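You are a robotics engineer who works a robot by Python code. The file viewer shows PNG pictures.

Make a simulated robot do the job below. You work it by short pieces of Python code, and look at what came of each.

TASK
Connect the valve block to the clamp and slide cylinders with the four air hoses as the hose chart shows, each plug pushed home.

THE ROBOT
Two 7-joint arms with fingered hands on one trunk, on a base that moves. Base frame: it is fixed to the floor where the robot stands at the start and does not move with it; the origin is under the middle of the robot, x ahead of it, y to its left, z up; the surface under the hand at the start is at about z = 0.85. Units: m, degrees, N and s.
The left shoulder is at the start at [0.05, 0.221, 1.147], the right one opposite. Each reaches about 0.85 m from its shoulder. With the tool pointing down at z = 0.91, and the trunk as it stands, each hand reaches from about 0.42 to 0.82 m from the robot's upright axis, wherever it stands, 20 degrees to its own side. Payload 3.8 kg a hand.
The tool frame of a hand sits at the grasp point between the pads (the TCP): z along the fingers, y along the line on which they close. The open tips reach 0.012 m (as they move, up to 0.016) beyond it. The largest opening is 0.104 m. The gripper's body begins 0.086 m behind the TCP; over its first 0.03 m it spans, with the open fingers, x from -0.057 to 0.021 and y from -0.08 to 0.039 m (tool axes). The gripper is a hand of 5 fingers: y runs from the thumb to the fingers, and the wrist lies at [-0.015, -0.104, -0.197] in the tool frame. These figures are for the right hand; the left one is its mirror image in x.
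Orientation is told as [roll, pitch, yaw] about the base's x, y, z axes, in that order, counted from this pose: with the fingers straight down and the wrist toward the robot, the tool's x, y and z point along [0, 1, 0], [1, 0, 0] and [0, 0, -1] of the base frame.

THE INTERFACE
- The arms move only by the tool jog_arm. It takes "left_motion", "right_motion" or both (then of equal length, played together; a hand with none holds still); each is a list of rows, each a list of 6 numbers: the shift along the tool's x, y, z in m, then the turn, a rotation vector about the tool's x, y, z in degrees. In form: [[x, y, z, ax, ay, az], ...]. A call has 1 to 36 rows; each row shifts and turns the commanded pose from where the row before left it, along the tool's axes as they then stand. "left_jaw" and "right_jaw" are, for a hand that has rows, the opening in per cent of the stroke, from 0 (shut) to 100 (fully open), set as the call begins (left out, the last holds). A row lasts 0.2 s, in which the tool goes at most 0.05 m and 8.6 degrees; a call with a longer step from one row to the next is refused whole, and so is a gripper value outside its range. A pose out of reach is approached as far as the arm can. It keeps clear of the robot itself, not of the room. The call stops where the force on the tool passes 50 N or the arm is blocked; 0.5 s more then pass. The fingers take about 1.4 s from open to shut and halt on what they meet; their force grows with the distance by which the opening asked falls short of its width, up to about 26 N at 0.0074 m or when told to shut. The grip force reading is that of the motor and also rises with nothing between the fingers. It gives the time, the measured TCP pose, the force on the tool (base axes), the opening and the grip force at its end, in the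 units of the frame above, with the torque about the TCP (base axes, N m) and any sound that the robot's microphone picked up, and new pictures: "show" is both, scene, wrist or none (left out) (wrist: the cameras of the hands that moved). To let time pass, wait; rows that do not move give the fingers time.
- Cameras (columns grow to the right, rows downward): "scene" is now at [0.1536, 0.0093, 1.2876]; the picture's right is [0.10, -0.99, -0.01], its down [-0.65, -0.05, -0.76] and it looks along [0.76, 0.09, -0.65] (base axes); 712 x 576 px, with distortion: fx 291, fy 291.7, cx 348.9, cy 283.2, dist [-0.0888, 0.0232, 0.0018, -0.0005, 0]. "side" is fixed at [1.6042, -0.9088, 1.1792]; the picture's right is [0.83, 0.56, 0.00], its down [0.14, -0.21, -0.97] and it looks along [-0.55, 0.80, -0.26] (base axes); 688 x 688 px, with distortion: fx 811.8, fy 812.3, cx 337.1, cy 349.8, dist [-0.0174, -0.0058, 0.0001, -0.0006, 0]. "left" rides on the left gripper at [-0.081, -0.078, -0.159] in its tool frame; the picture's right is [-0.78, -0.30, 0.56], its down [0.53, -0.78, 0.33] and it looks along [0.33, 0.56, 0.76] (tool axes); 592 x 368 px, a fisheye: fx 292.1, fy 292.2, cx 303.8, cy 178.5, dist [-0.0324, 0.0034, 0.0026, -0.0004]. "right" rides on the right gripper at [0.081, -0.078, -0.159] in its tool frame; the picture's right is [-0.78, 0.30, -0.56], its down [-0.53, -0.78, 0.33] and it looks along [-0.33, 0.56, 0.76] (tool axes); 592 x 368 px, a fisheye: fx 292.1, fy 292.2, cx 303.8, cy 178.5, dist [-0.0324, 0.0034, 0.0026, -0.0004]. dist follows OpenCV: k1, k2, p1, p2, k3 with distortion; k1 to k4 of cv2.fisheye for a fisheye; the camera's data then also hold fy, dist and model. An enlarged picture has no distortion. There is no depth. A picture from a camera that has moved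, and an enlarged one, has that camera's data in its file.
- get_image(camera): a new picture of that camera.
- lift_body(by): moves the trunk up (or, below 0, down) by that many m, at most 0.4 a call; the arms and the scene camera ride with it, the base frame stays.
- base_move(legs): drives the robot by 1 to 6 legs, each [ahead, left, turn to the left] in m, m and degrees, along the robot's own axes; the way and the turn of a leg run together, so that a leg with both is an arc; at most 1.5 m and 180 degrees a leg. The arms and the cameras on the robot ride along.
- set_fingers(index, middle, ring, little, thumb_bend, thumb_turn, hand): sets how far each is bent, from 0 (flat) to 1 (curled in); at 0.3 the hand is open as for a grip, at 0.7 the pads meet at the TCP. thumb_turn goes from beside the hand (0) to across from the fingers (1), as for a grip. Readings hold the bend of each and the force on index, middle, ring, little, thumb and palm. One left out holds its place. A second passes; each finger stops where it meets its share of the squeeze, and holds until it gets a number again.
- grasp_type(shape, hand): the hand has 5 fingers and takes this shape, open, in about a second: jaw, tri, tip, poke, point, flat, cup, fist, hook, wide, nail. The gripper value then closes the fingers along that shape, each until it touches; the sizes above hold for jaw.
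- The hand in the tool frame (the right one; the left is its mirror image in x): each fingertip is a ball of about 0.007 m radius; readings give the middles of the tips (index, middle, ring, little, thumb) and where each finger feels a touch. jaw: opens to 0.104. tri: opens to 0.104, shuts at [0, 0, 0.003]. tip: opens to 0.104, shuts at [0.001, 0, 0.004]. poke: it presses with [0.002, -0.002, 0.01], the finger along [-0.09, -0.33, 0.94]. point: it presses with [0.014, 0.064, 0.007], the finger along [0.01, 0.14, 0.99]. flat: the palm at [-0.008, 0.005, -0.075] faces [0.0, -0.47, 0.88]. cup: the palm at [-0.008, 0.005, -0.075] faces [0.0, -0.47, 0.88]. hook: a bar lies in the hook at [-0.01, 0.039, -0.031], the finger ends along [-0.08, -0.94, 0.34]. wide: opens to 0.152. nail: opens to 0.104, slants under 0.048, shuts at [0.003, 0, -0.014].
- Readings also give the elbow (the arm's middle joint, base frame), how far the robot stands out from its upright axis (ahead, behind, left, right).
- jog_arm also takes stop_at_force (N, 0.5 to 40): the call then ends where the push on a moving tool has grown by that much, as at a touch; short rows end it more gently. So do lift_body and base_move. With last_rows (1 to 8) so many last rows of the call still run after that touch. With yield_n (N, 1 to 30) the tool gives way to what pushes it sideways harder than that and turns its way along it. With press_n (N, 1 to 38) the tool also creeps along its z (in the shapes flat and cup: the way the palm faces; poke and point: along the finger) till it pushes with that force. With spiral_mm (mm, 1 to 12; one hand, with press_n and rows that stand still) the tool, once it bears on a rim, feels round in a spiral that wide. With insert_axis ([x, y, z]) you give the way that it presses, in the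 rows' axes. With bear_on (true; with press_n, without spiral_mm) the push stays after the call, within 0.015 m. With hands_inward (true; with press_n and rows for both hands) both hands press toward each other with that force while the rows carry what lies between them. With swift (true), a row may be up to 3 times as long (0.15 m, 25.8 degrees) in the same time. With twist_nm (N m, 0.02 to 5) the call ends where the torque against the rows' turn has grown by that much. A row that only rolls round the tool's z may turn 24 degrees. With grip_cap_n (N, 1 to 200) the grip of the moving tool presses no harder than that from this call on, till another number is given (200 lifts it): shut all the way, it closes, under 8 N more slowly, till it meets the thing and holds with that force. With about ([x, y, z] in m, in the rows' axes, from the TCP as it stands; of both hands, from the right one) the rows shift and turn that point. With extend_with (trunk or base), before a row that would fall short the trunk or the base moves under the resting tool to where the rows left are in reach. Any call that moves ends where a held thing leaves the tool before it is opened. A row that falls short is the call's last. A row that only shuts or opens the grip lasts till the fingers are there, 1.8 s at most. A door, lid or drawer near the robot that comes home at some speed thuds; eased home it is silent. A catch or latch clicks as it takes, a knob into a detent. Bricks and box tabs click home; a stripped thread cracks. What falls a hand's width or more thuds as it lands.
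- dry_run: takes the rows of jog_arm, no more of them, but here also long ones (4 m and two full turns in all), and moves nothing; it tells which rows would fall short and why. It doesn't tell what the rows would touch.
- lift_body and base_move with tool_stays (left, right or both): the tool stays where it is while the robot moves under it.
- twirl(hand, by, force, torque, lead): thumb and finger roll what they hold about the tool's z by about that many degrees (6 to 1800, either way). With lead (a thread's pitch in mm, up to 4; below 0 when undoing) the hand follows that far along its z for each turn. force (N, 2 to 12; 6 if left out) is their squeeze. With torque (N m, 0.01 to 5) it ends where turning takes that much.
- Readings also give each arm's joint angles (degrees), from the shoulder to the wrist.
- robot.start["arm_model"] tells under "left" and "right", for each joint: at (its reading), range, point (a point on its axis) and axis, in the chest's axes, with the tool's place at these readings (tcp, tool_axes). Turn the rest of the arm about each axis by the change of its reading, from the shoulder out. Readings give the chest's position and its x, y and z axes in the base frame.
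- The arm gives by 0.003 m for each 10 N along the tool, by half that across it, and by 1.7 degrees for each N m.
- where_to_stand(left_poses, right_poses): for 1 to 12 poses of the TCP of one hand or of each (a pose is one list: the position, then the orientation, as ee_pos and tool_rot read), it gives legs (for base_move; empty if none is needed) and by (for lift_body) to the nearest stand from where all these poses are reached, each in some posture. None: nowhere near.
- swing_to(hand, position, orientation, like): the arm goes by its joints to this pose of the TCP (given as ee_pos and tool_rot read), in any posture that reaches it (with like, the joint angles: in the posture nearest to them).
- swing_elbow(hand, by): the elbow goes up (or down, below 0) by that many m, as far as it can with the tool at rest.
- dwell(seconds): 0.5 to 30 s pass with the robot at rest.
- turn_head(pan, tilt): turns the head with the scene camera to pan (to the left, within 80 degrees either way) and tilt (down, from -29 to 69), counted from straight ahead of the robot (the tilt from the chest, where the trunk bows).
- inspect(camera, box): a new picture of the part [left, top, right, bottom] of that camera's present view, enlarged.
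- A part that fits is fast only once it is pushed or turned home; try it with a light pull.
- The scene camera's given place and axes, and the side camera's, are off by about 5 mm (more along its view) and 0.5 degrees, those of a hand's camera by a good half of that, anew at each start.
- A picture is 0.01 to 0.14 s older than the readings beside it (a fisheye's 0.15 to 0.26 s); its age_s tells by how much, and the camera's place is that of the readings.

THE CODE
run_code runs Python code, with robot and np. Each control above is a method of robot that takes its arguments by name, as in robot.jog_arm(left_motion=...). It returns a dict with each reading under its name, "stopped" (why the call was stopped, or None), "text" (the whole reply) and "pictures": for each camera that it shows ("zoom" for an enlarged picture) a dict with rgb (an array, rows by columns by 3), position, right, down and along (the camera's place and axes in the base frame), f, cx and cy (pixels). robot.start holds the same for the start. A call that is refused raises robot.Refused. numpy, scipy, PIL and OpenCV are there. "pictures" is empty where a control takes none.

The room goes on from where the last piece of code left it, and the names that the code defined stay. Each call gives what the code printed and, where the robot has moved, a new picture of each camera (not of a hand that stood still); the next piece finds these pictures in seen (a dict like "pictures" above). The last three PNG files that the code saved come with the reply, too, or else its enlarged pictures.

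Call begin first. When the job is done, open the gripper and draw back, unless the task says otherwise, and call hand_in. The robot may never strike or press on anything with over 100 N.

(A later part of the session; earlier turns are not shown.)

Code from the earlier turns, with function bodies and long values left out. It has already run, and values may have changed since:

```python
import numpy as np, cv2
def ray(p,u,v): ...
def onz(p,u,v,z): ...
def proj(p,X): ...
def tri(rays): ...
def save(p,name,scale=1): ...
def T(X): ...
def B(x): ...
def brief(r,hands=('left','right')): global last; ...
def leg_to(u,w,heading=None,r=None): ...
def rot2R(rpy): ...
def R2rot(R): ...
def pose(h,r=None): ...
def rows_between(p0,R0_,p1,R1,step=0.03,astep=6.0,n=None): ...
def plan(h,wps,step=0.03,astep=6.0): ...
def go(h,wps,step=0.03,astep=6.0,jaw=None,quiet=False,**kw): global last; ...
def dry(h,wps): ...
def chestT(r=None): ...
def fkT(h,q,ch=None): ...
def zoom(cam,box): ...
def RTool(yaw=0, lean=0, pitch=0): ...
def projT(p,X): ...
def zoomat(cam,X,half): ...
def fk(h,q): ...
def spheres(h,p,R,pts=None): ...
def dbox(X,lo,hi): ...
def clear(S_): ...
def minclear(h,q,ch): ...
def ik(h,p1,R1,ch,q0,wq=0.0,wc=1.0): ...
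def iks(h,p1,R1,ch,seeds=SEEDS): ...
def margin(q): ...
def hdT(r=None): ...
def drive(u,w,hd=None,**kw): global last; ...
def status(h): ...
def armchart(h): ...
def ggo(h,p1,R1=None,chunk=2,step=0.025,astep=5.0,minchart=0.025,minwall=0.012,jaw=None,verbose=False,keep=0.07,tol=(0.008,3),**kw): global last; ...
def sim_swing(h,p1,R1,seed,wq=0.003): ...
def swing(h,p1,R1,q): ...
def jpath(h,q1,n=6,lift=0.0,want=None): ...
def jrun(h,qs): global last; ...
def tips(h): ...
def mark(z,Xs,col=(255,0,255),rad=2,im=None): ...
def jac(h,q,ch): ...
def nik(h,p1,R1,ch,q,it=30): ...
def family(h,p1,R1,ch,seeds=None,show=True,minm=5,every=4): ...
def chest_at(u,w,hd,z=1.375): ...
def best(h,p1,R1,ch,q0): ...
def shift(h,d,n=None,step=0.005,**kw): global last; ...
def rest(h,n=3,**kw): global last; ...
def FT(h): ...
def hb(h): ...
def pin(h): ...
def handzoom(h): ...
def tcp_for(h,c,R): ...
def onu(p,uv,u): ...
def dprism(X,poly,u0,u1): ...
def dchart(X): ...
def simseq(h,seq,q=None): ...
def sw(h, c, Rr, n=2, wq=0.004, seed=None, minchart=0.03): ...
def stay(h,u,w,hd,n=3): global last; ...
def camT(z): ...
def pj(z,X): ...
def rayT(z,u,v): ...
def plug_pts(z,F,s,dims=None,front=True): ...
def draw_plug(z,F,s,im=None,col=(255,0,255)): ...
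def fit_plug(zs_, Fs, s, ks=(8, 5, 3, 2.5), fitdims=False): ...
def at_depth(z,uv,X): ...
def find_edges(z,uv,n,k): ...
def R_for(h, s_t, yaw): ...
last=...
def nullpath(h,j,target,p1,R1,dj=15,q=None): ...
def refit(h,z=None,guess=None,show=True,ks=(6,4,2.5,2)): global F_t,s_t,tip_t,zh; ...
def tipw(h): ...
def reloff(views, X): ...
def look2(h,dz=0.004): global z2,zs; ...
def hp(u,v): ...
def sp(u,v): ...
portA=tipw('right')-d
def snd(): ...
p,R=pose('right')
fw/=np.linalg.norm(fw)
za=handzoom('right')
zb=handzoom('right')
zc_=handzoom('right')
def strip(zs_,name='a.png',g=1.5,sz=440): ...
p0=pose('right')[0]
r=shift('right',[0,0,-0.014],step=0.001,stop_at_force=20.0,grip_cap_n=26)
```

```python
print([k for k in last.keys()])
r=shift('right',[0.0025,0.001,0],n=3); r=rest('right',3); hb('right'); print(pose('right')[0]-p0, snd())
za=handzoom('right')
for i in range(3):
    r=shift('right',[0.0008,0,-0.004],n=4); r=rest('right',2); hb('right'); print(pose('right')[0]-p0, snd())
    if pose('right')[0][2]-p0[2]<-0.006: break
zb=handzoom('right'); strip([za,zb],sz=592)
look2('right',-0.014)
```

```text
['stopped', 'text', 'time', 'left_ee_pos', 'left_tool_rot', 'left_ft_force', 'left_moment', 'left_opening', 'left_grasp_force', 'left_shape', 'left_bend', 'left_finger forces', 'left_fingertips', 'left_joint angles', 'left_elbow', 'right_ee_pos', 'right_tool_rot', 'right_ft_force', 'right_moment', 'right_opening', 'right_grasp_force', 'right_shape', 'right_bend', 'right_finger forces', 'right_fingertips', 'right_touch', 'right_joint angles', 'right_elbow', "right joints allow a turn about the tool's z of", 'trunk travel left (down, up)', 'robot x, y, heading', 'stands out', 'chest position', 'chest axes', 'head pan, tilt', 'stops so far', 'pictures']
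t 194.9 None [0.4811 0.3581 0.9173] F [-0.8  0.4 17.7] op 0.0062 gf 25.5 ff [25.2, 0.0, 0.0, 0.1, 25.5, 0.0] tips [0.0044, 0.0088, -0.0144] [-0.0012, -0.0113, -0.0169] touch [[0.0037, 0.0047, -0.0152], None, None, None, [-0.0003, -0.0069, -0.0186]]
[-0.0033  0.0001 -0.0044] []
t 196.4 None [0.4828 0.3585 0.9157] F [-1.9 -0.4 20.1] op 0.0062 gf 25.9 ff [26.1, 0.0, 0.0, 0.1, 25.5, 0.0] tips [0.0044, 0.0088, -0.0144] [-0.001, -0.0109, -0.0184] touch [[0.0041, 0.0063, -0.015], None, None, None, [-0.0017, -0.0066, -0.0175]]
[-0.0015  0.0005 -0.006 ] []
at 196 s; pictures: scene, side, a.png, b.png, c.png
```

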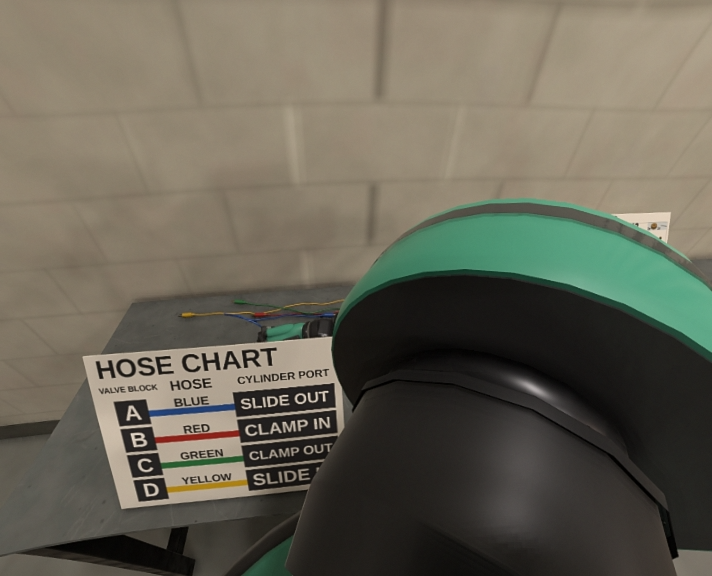

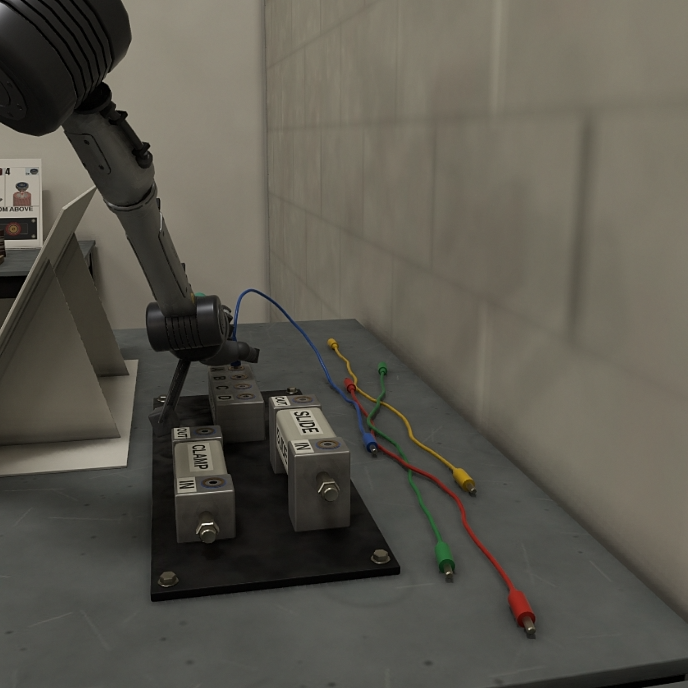

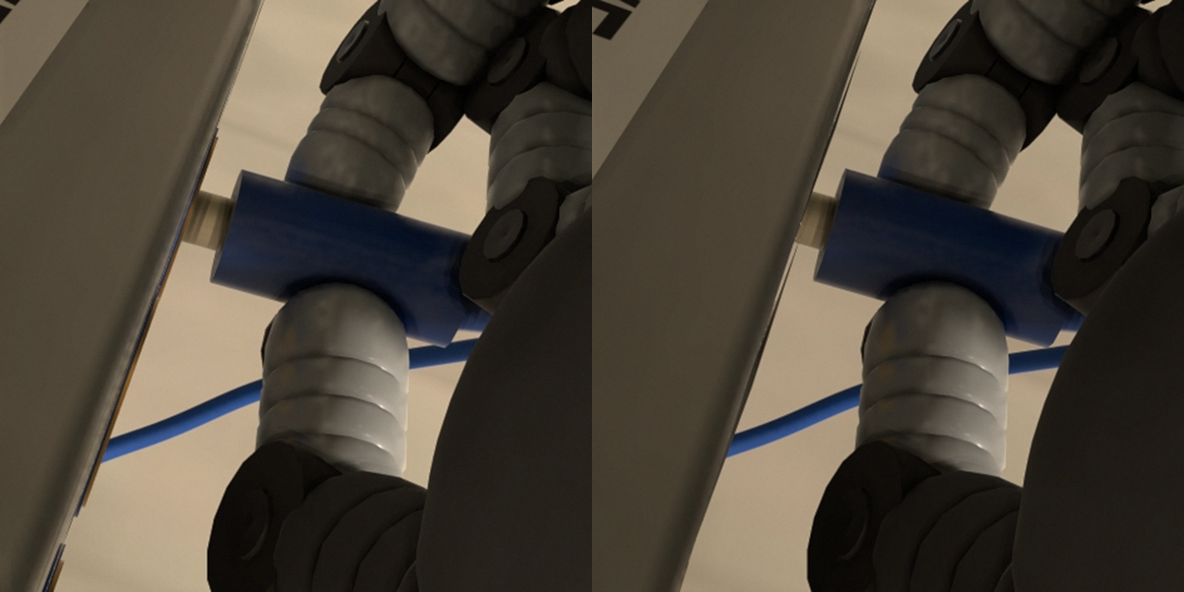

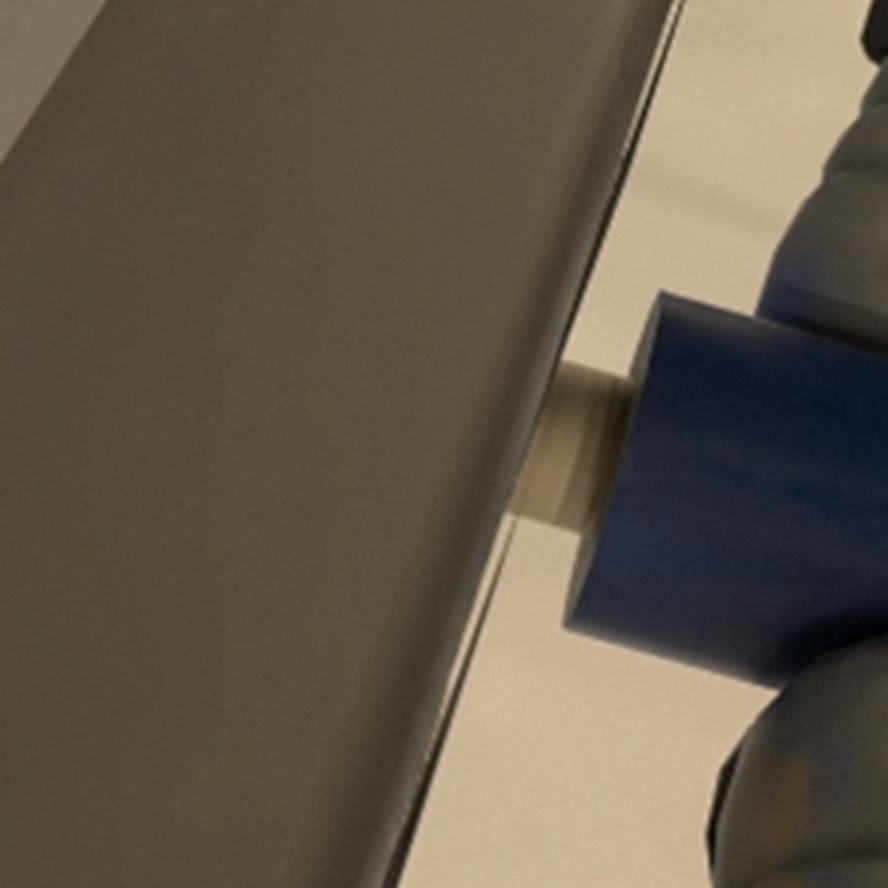

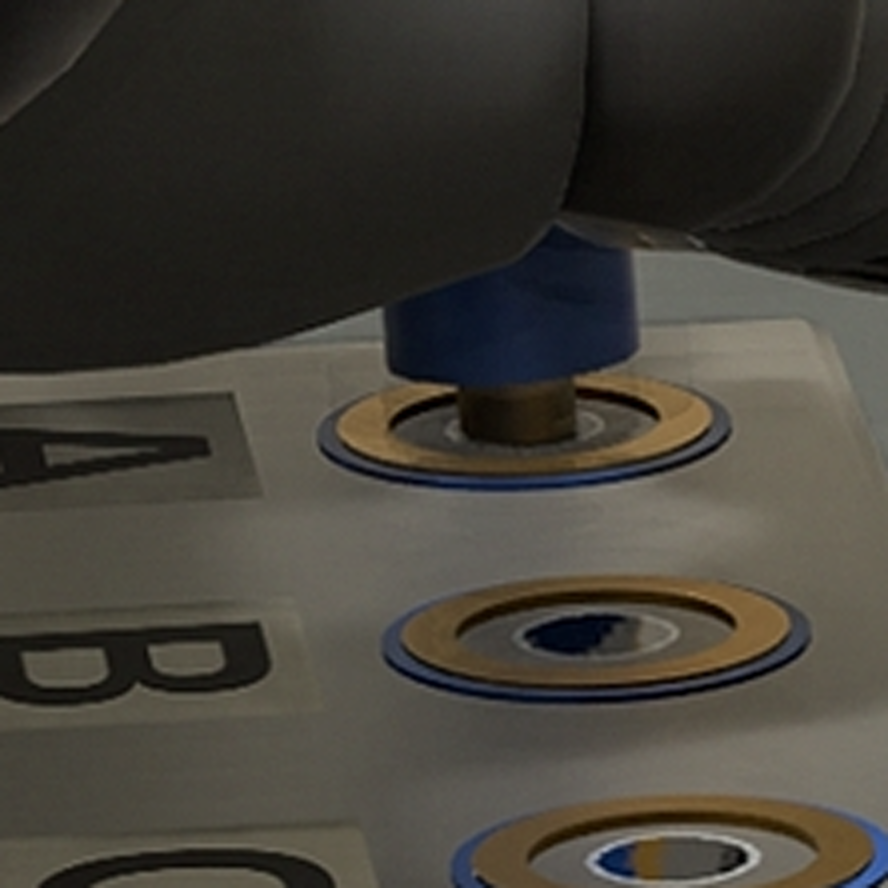

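```python
print(last['right_moment'])
r=shift('right',[-0.001,0,0.012],n=6); r=rest('right',2); hb('right')
r=rest('right',4,right_jaw=16); hb('right'); za=handzoom('right')
print(pin('right')-portA)
look2('right',-0.014)
```

```text
[-0.29, 0.12, -0.02]
t 198.3 None [0.4849 0.3585 0.9182] F [-2.8 -0.3  2.3] op 0.0053 gf 25.5 ff [25.2, 0.1, 0.0, 0.0, 23.2, 0.0] tips [0.0022, 0.0095, -0.0138] [0.0002, -0.0114, -0.0174] touch [[0.0036, 0.0063, -0.0143], None, None, None, [0.001, -0.0072, -0.0164]]
t 200.4 None [0.4864 0.3581 0.9169] F [ 1.2 -1.6  0.9] op 0.0171 gf 0.1 ff [0.1, 2.2, 0.0, 0.1, 0.0, 0.0] tips [0.0025, 0.0161, -0.0143] [0.0024, -0.0157, -0.0154] touch [None, [-0.0089, 0.002, -0.0247], None, None, None]
[-0.0013  0.0048  0.0157]
at 200 s; pictures: scene, right, side, b.png, c.png
```

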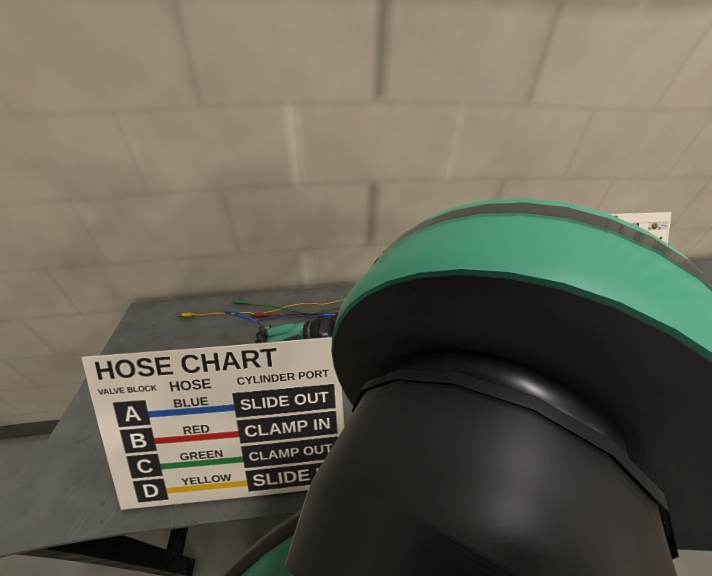

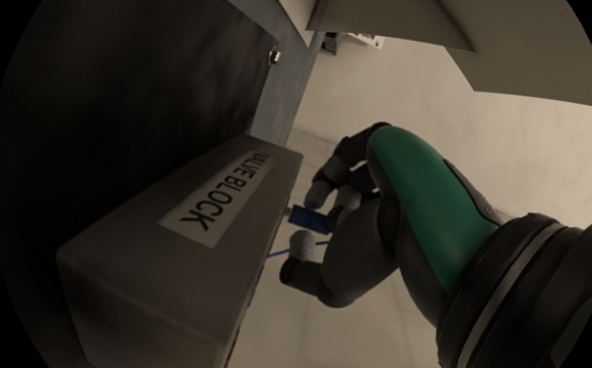

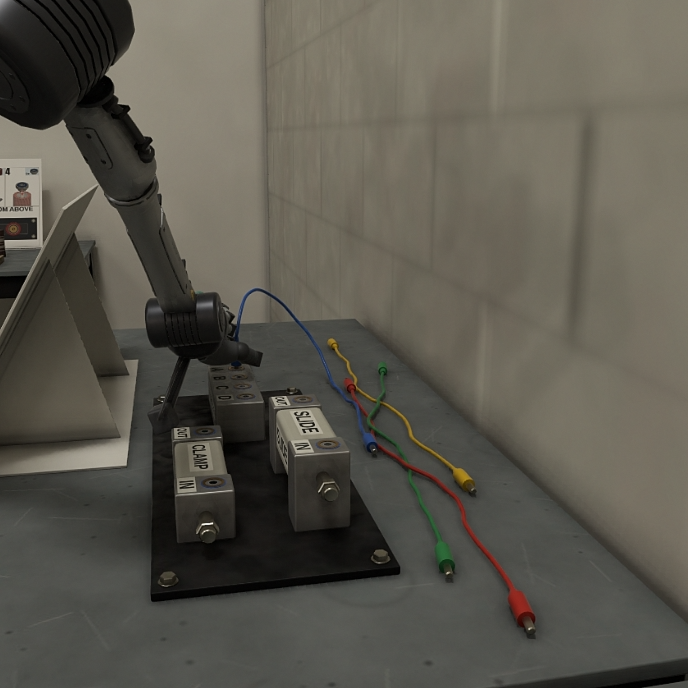

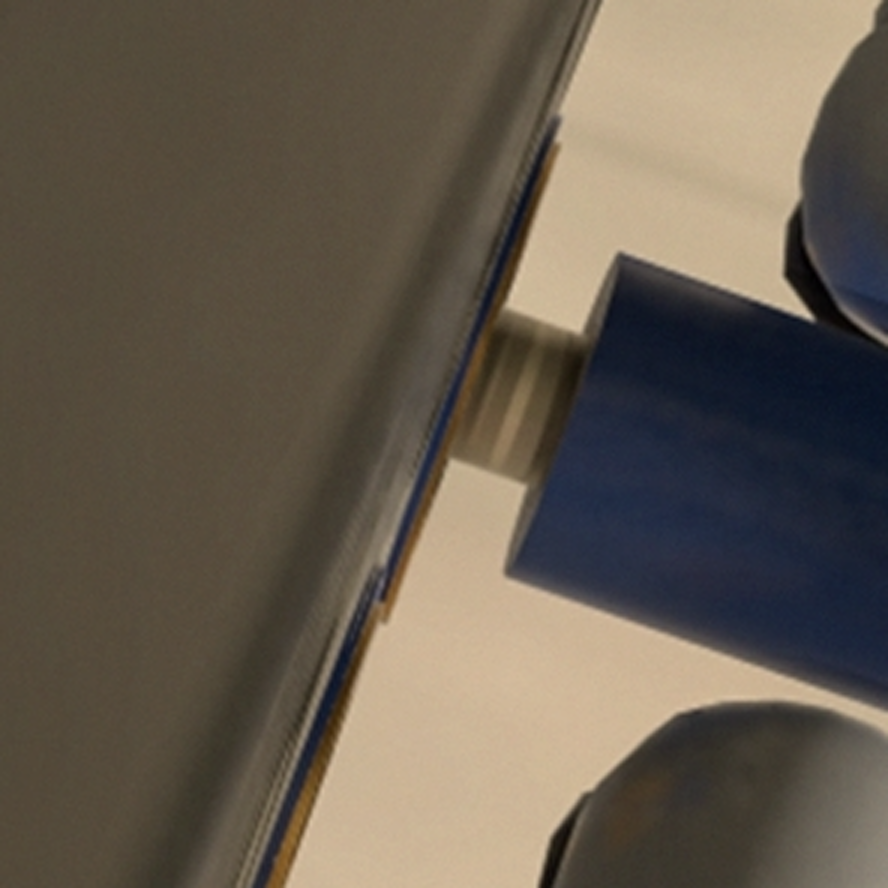

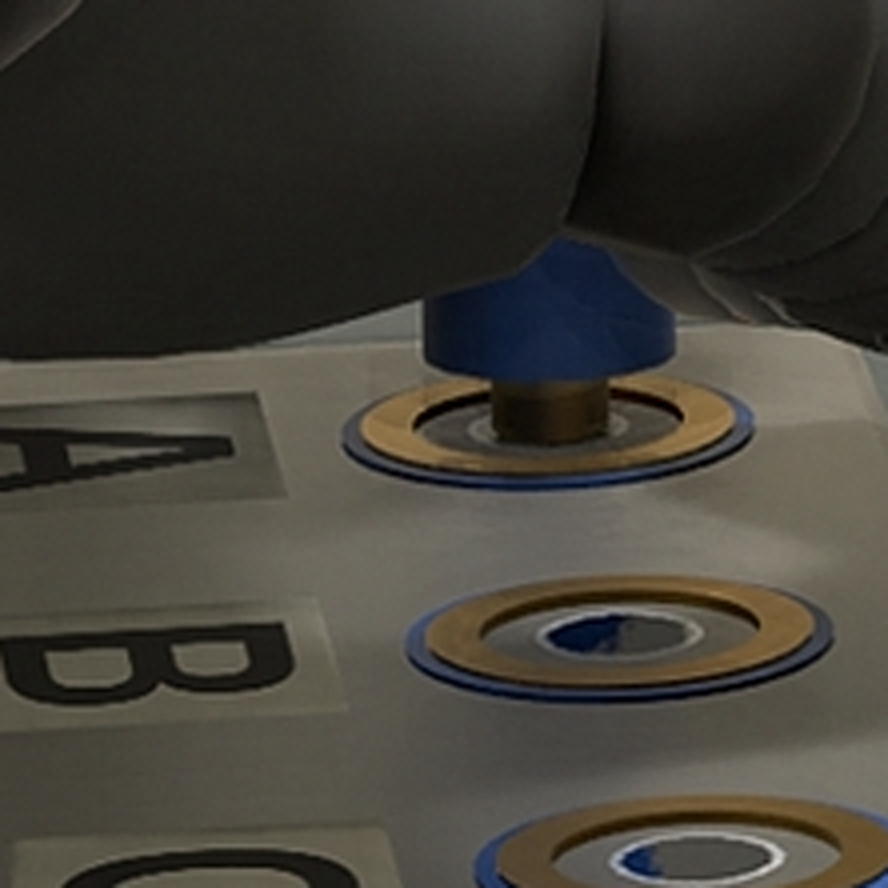

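```python
axisA=pin('right').copy()
r=shift('right',-fw*0.025+[0,0,0.012],n=4); hb('right')
r=ggo('right',pose('right')[0]+[0.01,-0.005,0.035],RTool(127,52),keep=0.04,astep=3)
r=robot.grasp_type(shape='tip',hand='right'); last=r
PIN=np.array([0.0005,0,0.0035])
r=rest('right',7,right_jaw=24)
Rp=RTool(127,42); c=np.array([0.4950,0.3460,0.9043+0.0039+0.017])
r=ggo('right',tcp_for('right',c-fw*0.02+[0,0,0.004],Rp),Rp,keep=0.04,step=0.012,astep=3); hb('right')
r=ggo('right',tcp_for('right',c,Rp),Rp,keep=0.04,step=0.005,astep=3); hb('right')
za=handzoom('right'); zs=zoomat('side',c,57); strip([za,zs],sz=592)
```

```text
t 201.7 None [0.5012 0.34   0.9292] F [ 0.8 -0.4 -0.1] op 0.0171 gf 0.2 ff [0.0, 0.1, 0.0, 0.1, 0.0, 0.0] tips [0.0025, 0.0161, -0.0143] [0.0024, -0.0157, -0.0154] touch None
t 204.1 stopped None
  right T [0.5117 0.3346 0.9638] rot [-52.3, 0.3, 173.5] F [0.4, 0.0, -0.3] op 0.0171 gf 0.0 q [4.0, 90.4, -50.1, 108.8, 62.1, 14.2, -57.1] elbT [0.9067 0.2015 1.3322]
  base T [ 0.6108 -0.2223] 98.7 chest [ 0.6329 -0.239   1.3489] trunk [-0.418, 0.038]
  err 0.0008 m 0.4 deg swings 0 worst {'chart': 0.049, 'wall': 0.259, 'table': 0.078, 'valve': 0.046, 'slide': 0.102, 'clamp': 0.038, 'card': 0.286}
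t 209.6 stopped None
  right T [0.5063 0.3284 0.9319] rot [-42.1, -0.3, 173.9] F [0.3, 0.1, 0.7] op 0.0268 gf 0.1 q [19.5, 85.4, -62.2, 103.7, 3.8, 9.1, 5.8] elbT [0.892  0.207  1.3064]
  base T [ 0.6108 -0.2223] 98.7 chest [ 0.6327 -0.2387  1.3489] trunk [-0.418, 0.038]
  err 0.0022 m 0.4 deg swings 0 worst {'chart': 0.056, 'wall': 0.26, 'table': 0.092, 'valve': 0.045, 'slide': 0.119, 'clamp': 0.083, 'card': 0.296}
t 209.6 None [0.5063 0.3284 0.9319] F [0.1 0.3 0.7] op 0.0268 gf 0.1 ff [0.1, 0.0, 0.0, 0.1, 0.0, 0.0] tips [-0.0002, 0.0185, 0.0037] [-0.0013, -0.0205, 0.0029] touch None
t 211.4 stopped None
  right T [0.498  0.3435 0.929 ] rot [-41.8, 0.2, 173.4] F [0.2, 0.1, 0.6] op 0.0268 gf 0.0 q [27.9, 82.8, -68.8, 99.7, -8.5, 9.8, 18.6] elbT [0.8857 0.2106 1.2975]
  base T [ 0.6108 -0.2223] 98.7 chest [ 0.6328 -0.2388  1.3489] trunk [-0.418, 0.038]
  err 0.0022 m 0.3 deg swings 0 worst {'chart': 0.067, 'wall': 0.247, 'table': 0.089, 'valve': 0.04, 'slide': 0.112, 'clamp': 0.08, 'card': 0.297}
t 211.4 None [0.498  0.3435 0.929 ] F [0.1 0.2 0.6] op 0.0268 gf 0.0 ff [0.0, 0.0, 0.0, 0.1, 0.0, 0.0] tips [-0.0002, 0.0185, 0.0037] [-0.0013, -0.0205, 0.0029] touch None
at 211 s; pictures: scene, right, side, a.png
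```

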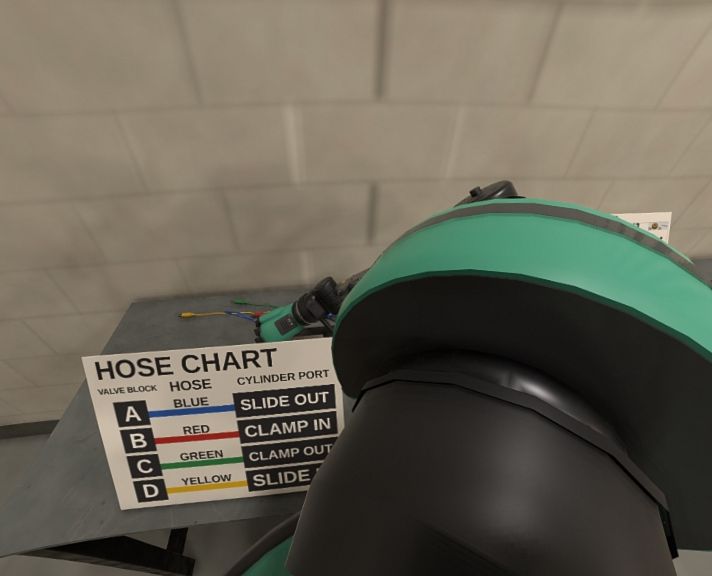

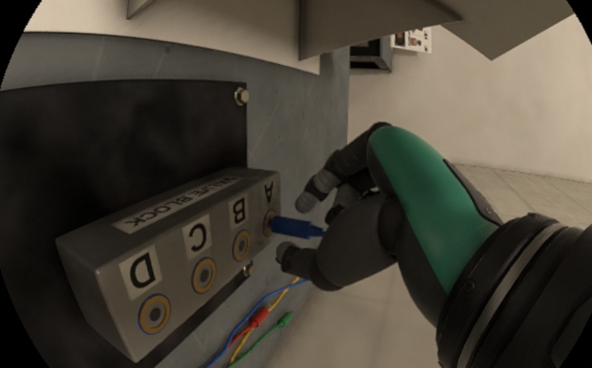

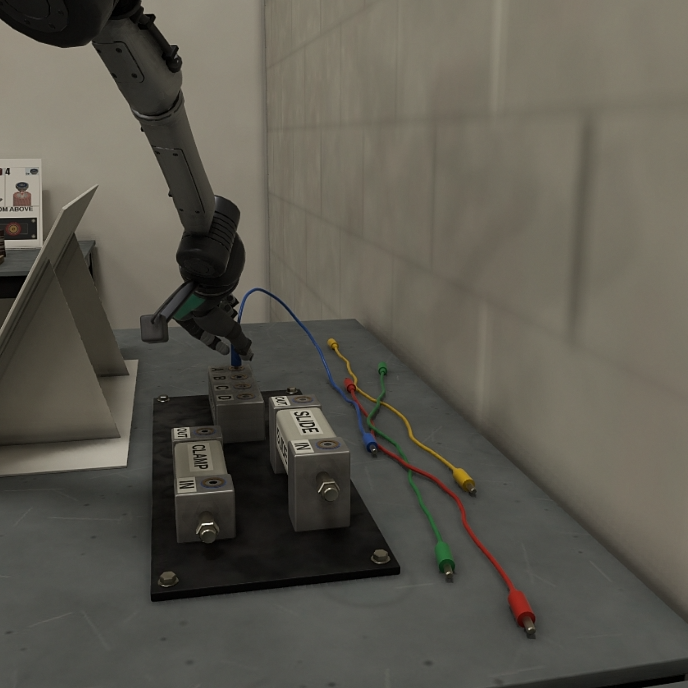

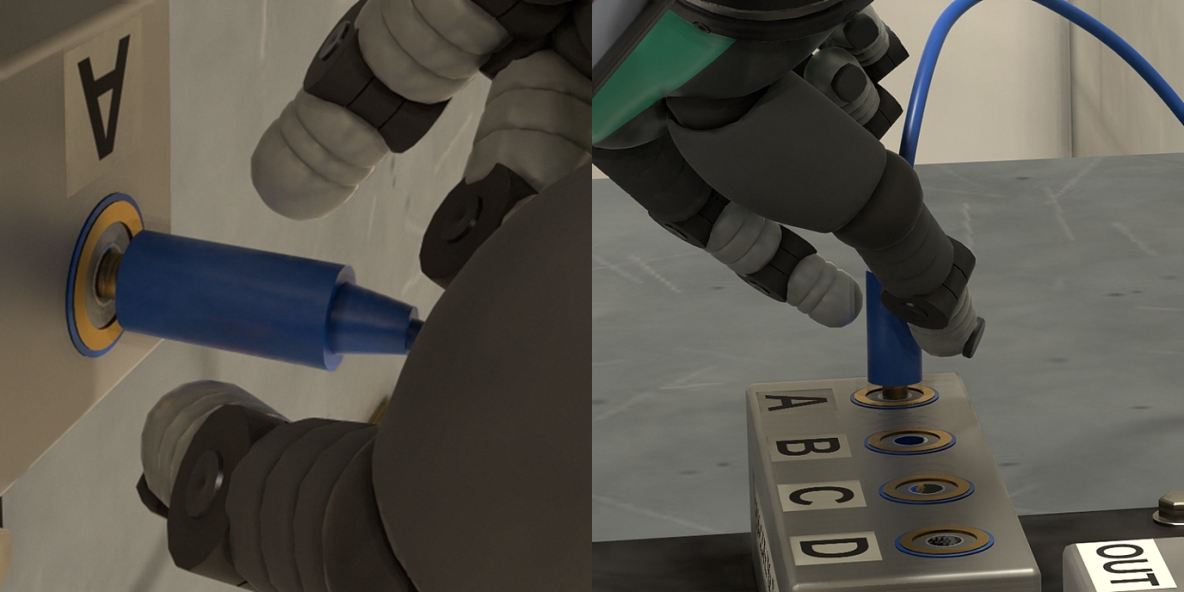

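```python
r=shift('right',fw*0.0025+[0,0,0.001],n=2)
r=rest('right',8,right_jaw=0,grip_cap_n=26); hb('right')
za=handzoom('right')
p0=pose('right')[0]
for i in range(7):
    r=shift('right',[0,0,-0.004],n=3); r=rest('right',2); hb('right'); print(pose('right')[0]-p0, snd(), last['right_moment'])
    if FT('right')[2]>28 or r['stopped'] or snd(): break
zb=handzoom('right'); zs=zoomat('side',c,57); strip([za,zb,zs])
```

```text
t 214.8 None [0.4952 0.3458 0.928 ] F [ 0.3 -0.4  0.3] op 0.009 gf 26.0 ff [24.4, 0.0, 0.0, 0.0, 23.3, 0.0] tips [0.0013, 0.0112, 0.0035] [0.0009, -0.0107, 0.0017] touch [[0.0008, 0.0071, 0.0042], None, None, None, [0.0007, -0.005, 0.0032]]
t 216.1 None [0.4945 0.345  0.9283] F [ 0.3 -0.6  6.1] op 0.0085 gf 26.0 ff [24.0, 0.0, 0.0, 0.0, 24.7, 0.1] tips [0.0013, 0.0112, 0.0035] [0.0, -0.0101, 0.0022] touch [[-0.0006, 0.0065, 0.0046], None, None, None, [-0.0005, -0.0053, 0.0037]]
[-0.0007 -0.0008  0.0003] [] [0.02, 0.03, 0.01]
t 217.4 None [0.4956 0.3437 0.9278] F [ 2.4 -1.2 10.4] op 0.009 gf 26.4 ff [23.6, 0.1, 0.0, 0.0, 25.9, 0.0] tips [0.0013, 0.0112, 0.0035] [-0.0012, -0.0098, 0.0027] touch [[0.0, 0.0075, 0.0034], None, None, None, [-0.0006, -0.0046, 0.002]]
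[ 0.0004 -0.0021 -0.0002] [] [0.01, 0.06, -0.03]
t 218.8 None [0.4947 0.3446 0.9275] F [ 4.5 -2.6 18.5] op 0.0087 gf 25.6 ff [23.7, 0.1, 0.0, 0.0, 26.9, 0.0] tips [0.0003, 0.0109, 0.0029] [-0.0012, -0.0098, 0.0027] touch [[0.0, 0.0071, 0.0039], None, None, None, [-0.0019, -0.0052, 0.0029]]
[-0.0005 -0.0012 -0.0005] [] [0.03, 0.07, -0.06]
t 220.1 None [0.4943 0.344  0.9259] F [ 5.2 -2.6 21. ] op 0.0086 gf 25.9 ff [24.1, 0.0, 0.0, 0.1, 28.2, 0.0] tips [0.0011, 0.0098, 0.0035] [-0.0032, -0.0102, 0.0017] touch [[-0.0002, 0.0068, 0.0038], None, None, None, [-0.0033, -0.0051, 0.0016]]
[-0.0009 -0.0018 -0.0021] [] [0.05, 0.09, -0.04]
t 221.5 None [0.495  0.3438 0.9201] F [ 4.4 -4.8 21.5] op 0.0092 gf 25.9 ff [24.6, 0.0, 0.0, 0.0, 27.2, 0.1] tips [0.0011, 0.0098, 0.0035] [-0.0053, -0.01, 0.0005] touch [[-0.0003, 0.0073, 0.0034], None, None, None, [-0.0055, -0.0057, 0.0014]]
[-0.0002 -0.002  -0.0079] [] [0.06, 0.1, -0.05]
t 222.9 None [0.4958 0.343  0.9179] F [ 7.9 -5.6 24.9] op 0.0096 gf 26.1 ff [25.0, 0.0, 0.0, 0.0, 28.8, 0.0] tips [0.0011, 0.0098, 0.0035] [-0.006, -0.0099, 0.0008] touch [[-0.0001, 0.0059, 0.0036], None, None, None, [-0.0054, -0.0061, 0.0017]]
[ 0.0006 -0.0028 -0.0101] [] [0.08, 0.11, -0.09]
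t 224.2 None [0.4958 0.3436 0.9165] F [ 6.9 -4.6 27.1] op 0.0097 gf 25.7 ff [26.9, 0.1, 0.0, 0.0, 28.7, 0.0] tips [0.0012, 0.0093, 0.0027] [-0.007, -0.0102, 0.0006] touch [[0.0011, 0.0052, 0.0037], None, None, None, [-0.0065, -0.0064, 0.0012]]
[ 0.0006 -0.0022 -0.0115] [] [0.13, 0.13, -0.11]
at 224 s; pictures: scene, right, left, side, a.png
```

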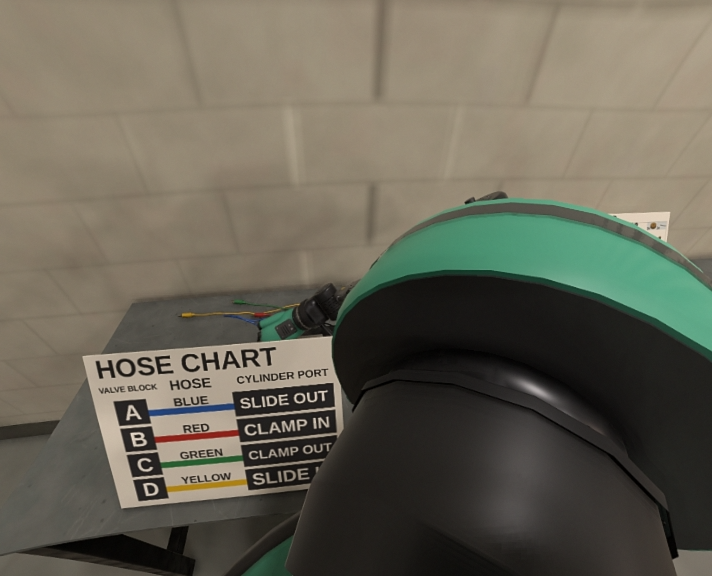

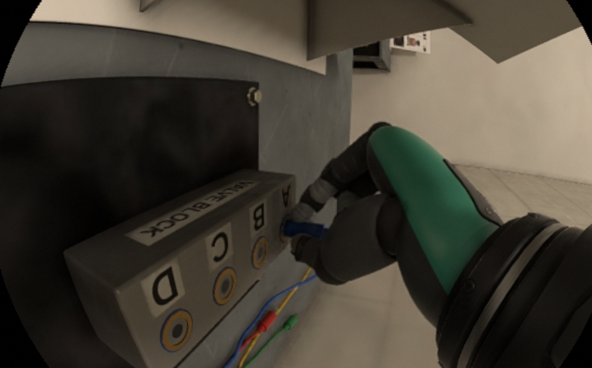

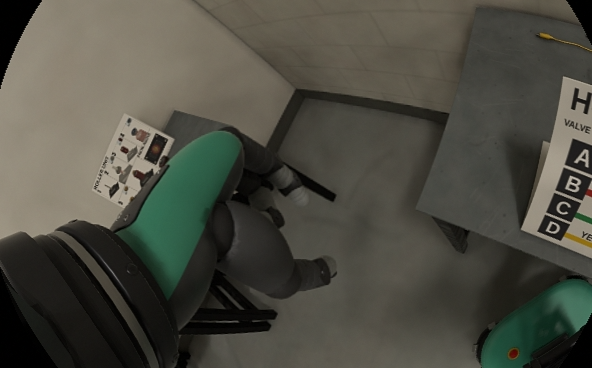

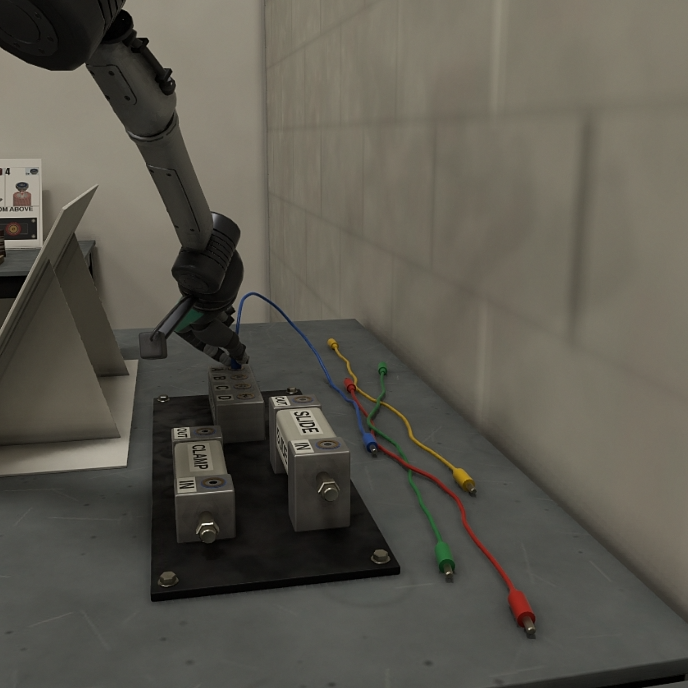

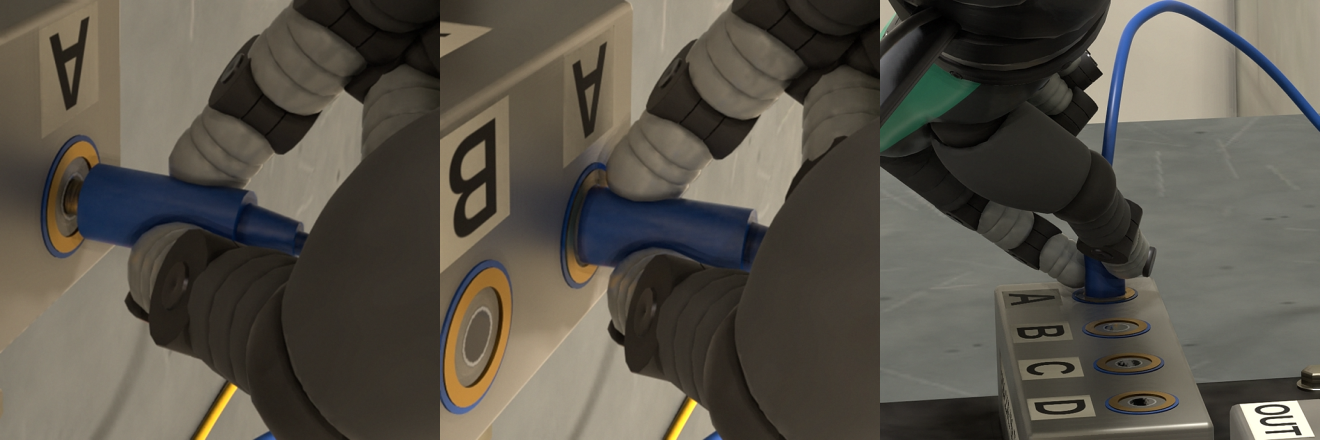

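```python
r=shift('right',[0,0,0.016],n=8); r=rest('right',2); hb('right')
r=rest('right',5,right_jaw=24); hb('right')
r=ggo('right',tcp_for('right',[0.4940,0.3475,0.926],Rp),Rp,keep=0.04,step=0.005,astep=3); hb('right')
za=handzoom('right'); zs=zoomat('side',[0.495,0.346,0.905],57)
save(cv2.resize(np.clip(za['rgb'][150:420,30:300]*1.5,0,255).astype(np.uint8),None,fx=3,fy=3,interpolation=cv2.INTER_CUBIC),'a.png')
save(cv2.resize(np.clip(zs['rgb'][233:455,233:455]*1.4,0,255).astype(np.uint8),None,fx=4,fy=4,interpolation=cv2.INTER_CUBIC),'b.png')
```

```text
t 226.6 None [0.4963 0.3419 0.9178] F [ 2.3 -5.2  0.8] op 0.0089 gf 26.2 ff [25.6, 0.0, 0.0, 0.0, 22.9, 0.0] tips [0.0012, 0.0093, 0.0027] [-0.0049, -0.0112, 0.001] touch [[0.0013, 0.0065, 0.0044], None, None, None, [-0.0043, -0.0058, 0.0024]]
t 229.0 None [0.4955 0.3439 0.9173] F [-0.5 -0.2  0.1] op 0.0272 gf 0.1 ff [0.1, 0.0, 0.0, 0.0, 0.0, 0.1] tips [0.0006, 0.0202, 0.0044] [-0.0004, -0.0211, 0.0029] touch None
t 230.2 stopped None
  right T [0.4954 0.3469 0.9278] rot [-42.1, 0.4, 173.4] F [-0.1, -0.2, -0.8] op 0.0272 gf 0.1 q [29.2, 82.4, -69.6, 99.0, -10.2, 10.1, 20.2] elbT [0.8827 0.213  1.2959]
  base T [ 0.6108 -0.2223] 98.7 chest [ 0.6331 -0.2384  1.3484] trunk [-0.418, 0.038]
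  err 0.0015 m 0.5 deg swings 0 worst {'chart': 0.072, 'wall': 0.244, 'table': 0.085, 'valve': 0.036, 'slide': 0.108, 'clamp': 0.076, 'card': 0.298}
t 230.2 None [0.4954 0.3469 0.9278] F [ 0.1 -0.2 -0.8] op 0.0272 gf 0.1 ff [0.0, 0.1, 0.0, 0.0, 0.0, 0.1] tips [0.0004, 0.0193, 0.0029] [-0.0004, -0.0211, 0.0029] touch None
at 230 s; pictures: scene, right, left, side, a.png, b.png
```

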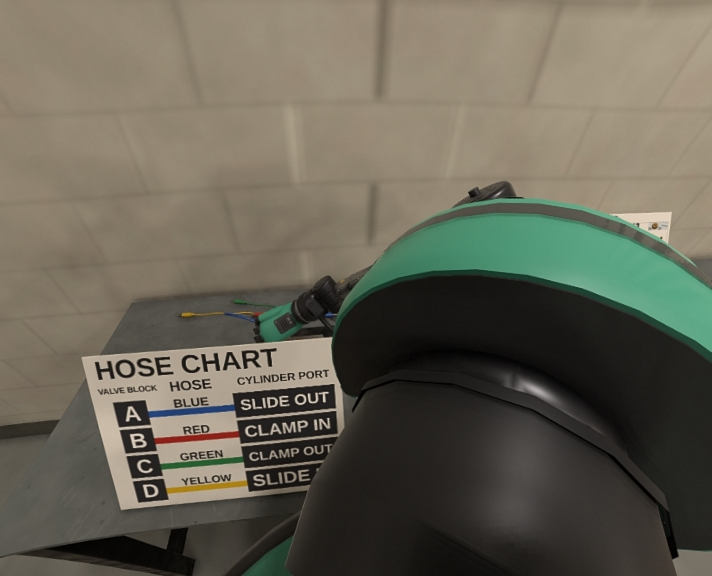

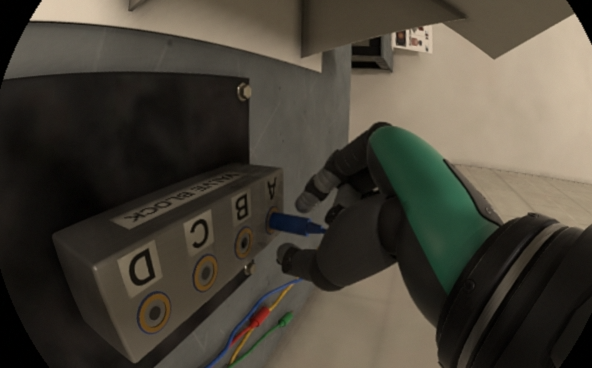

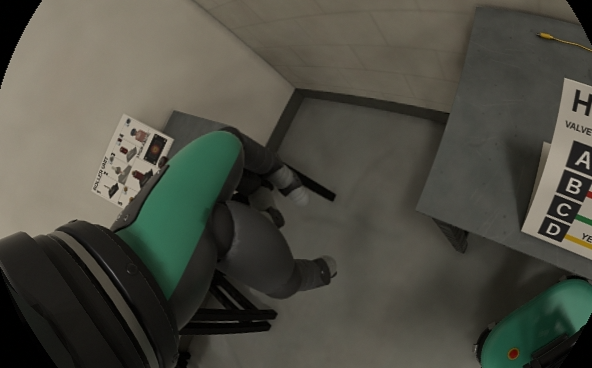

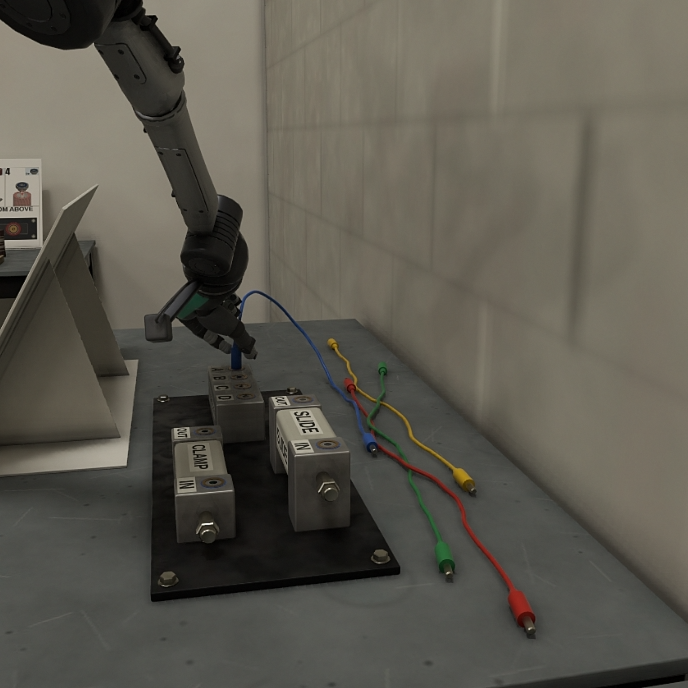

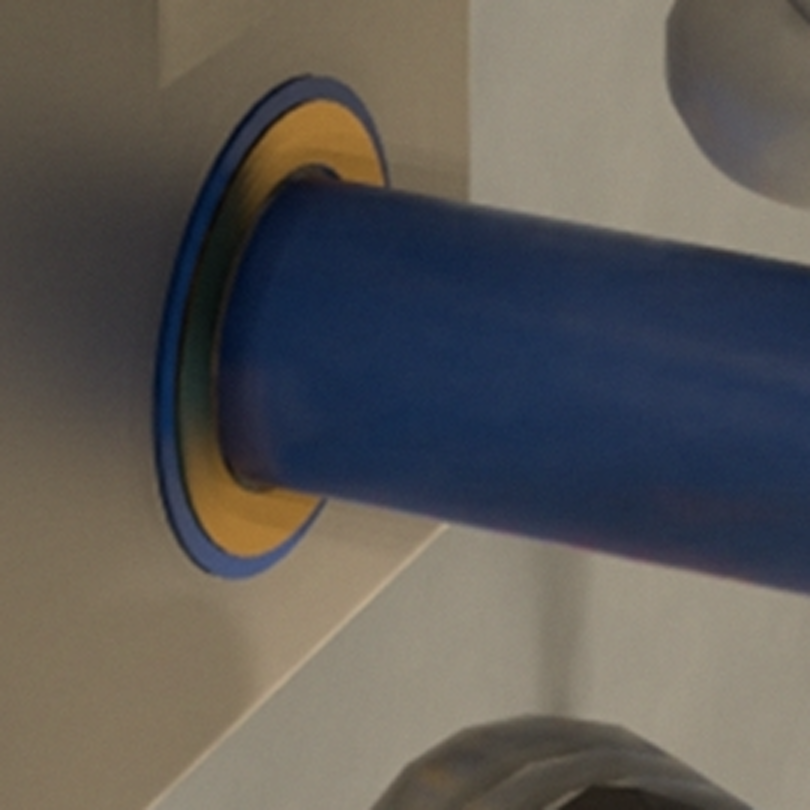

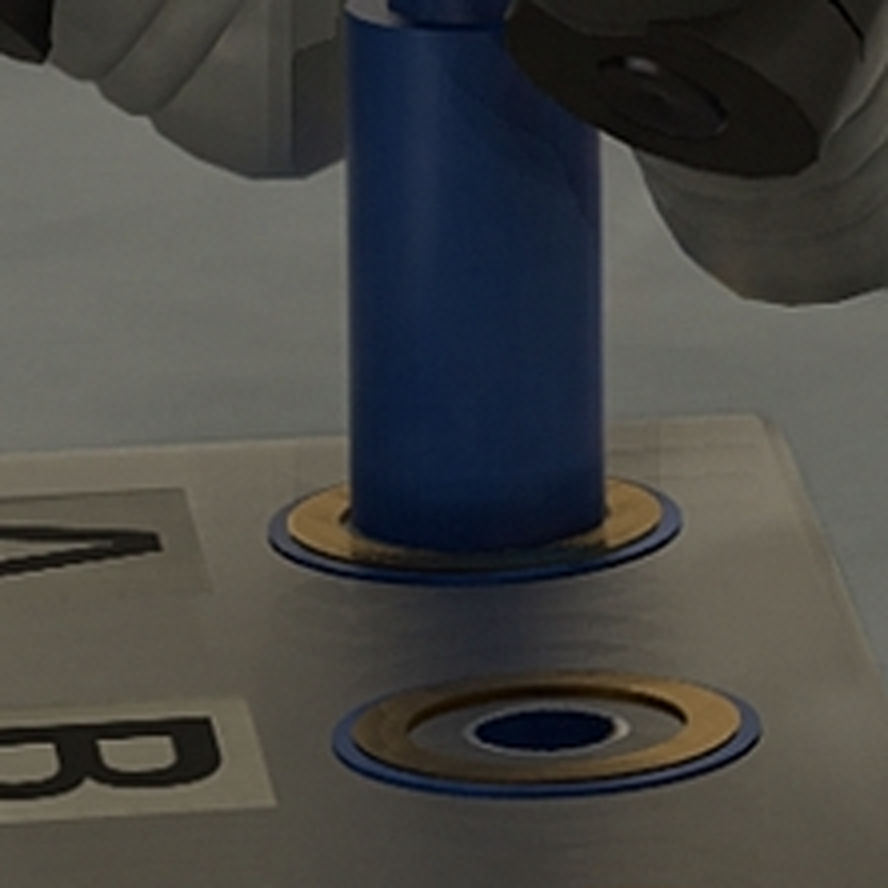

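```python
KNOWN=('time:','left_','right_','trunk travel','robot x','stands out','chest ','head pan','right joints','left joints','stops so far','stopped in')
if not hasattr(robot,'_wrapped'):
    class Logged:
        def __init__(s,rb): s._r=rb; s._wrapped=True; s.notes=[]
        def __getattr__(s,n):
            a=getattr(s._r,n)
            if n not in ('jog_arm','swing_to','base_move','lift_body','dwell','grasp_type','set_fingers','swing_elbow'): return a
            def f(**kw):
                r=a(**kw)
                for l in r['text'].split('\n'):
                    if l.strip() and not l.startswith(KNOWN): print('   NOTE[%s t=%s]: %s'%(n,r.get('time'),l)); s.notes.append((r.get('time'),l))
                return r
            return f
    rb=Logged(robot)
else: rb=robot
import types
for fn in (go,ggo,shift,rest,drive,jrun,stay,swing):
    pass
robot=rb
def sidecrop(X,name=None):
    z=zoomat('side',X,57); im=cv2.resize(np.clip(z['rgb'][200:488,270:418]*1.4,0,255).astype(np.uint8),None,fx=3,fy=3,interpolation=cv2.INTER_CUBIC); return im
before=sidecrop([0.495,0.346,0.912])
r=shift('right',[0,0,0.0105],n=3); hb('right')
r=rest('right',8,right_jaw=0,grip_cap_n=26); hb('right'); za=handzoom('right')
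p0=pose('right')[0]
for i in range(6):
    r=shift('right',[0,0,-0.004],n=3); r=rest('right',2); hb('right'); print(pose('right')[0]-p0)
    if FT('right')[2]>26 or r['stopped']: break
zb=handzoom('right'); under=sidecrop([0.495,0.346,0.912])
strip([za,zb],sz=592); save(np.hstack([before,under]),'b.png')
```

```text
t 231.2 None [0.4932 0.3479 0.9399] F [-0.4 -0.2  0. ] op 0.0272 gf 0.0 ff [0.0, 0.0, 0.1, 0.1, 0.1, 0.1] tips [0.0004, 0.0193, 0.0029] [-0.0004, -0.0211, 0.0029] touch None
t 234.5 None [0.4935 0.347  0.9392] F [-1.4 -0.5  1.7] op 0.0025 gf 26.0 ff [19.8, 0.0, 0.0, 0.1, 16.7, 0.0] tips [0.0021, 0.0082, 0.0039] [0.0, -0.0068, 0.0014] touch [[0.0025, 0.0045, 0.0038], None, None, None, [0.0021, -0.0032, 0.0015]]
t 236.0 None [0.494  0.3481 0.9399] F [ 0.1 -0.4  5.8] op 0.0026 gf 26.4 ff [25.5, 0.0, 0.1, 0.1, 21.7, 0.0] tips [0.0015, 0.0081, 0.0045] [-0.0009, -0.0074, 0.0016] touch [[0.002, 0.0051, 0.0039], None, None, None, [0.0018, -0.002, 0.0025]]
[0.0005 0.0011 0.0007]
t 237.3 None [0.493  0.3476 0.9382] F [-2.3 -0.9 13.2] op 0.0025 gf 25.9 ff [28.2, 0.0, 0.0, 0.0, 21.3, 0.1] tips [0.0015, 0.0081, 0.0045] [-0.001, -0.0061, 0.0026] touch [[0.0033, 0.0052, 0.0041], None, None, None, [0.0024, -0.0022, 0.0013]]
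[-0.0005  0.0006 -0.001 ]
t 238.6 None [0.4911 0.3499 0.9368] F [-5.9  4.2 19.6] op 0.0026 gf 26.5 ff [30.7, 0.1, 0.0, 0.0, 0.0, 0.0] tips [0.0015, 0.0034, 0.0016] [-0.0025, -0.0004, 0.0002] touch [[0.0037, 0.0025, 0.0019], None, None, None, None]
[-0.0025  0.0029 -0.0024]
t 240.1 None [0.4885 0.3526 0.9341] F [-9.8  8.3 22.8] op 0.0024 gf 26.0 ff [29.9, 0.1, 0.1, 0.0, 0.0, 0.1] tips [0.0023, 0.0038, 0.0021] [-0.004, 0.002, -0.0015] touch [[0.0035, 0.0025, -0.0005], None, None, None, None]
[-0.0051  0.0057 -0.0051]
t 241.3 None [0.4881 0.3534 0.9298] F [-12.7  10.3  19.5] op 0.0024 gf 26.4 ff [25.9, 0.1, 0.0, 0.1, 11.5, 0.0] tips [0.002, 0.001, 0.0022] [-0.0059, 0.0057, -0.0049] touch [[0.0024, 0.0037, -0.0051], None, None, None, [0.0003, 0.0019, -0.0097]]
[-0.0054  0.0064 -0.0094]
t 242.7 None [0.4873 0.3517 0.9282] F [-14.   10.   25.2] op 0.0024 gf 26.1 ff [25.1, 0.0, 0.0, 0.0, 12.5, 0.0] tips [0.0022, 0.0004, 0.0013] [-0.0054, 0.0077, -0.0042] touch [[0.0042, 0.0029, -0.0048], None, None, None, [-0.0007, 0.0016, -0.0125]]
[-0.0062  0.0047 -0.011 ]
at 243 s; pictures: scene, right, side, a.png, b.png
```

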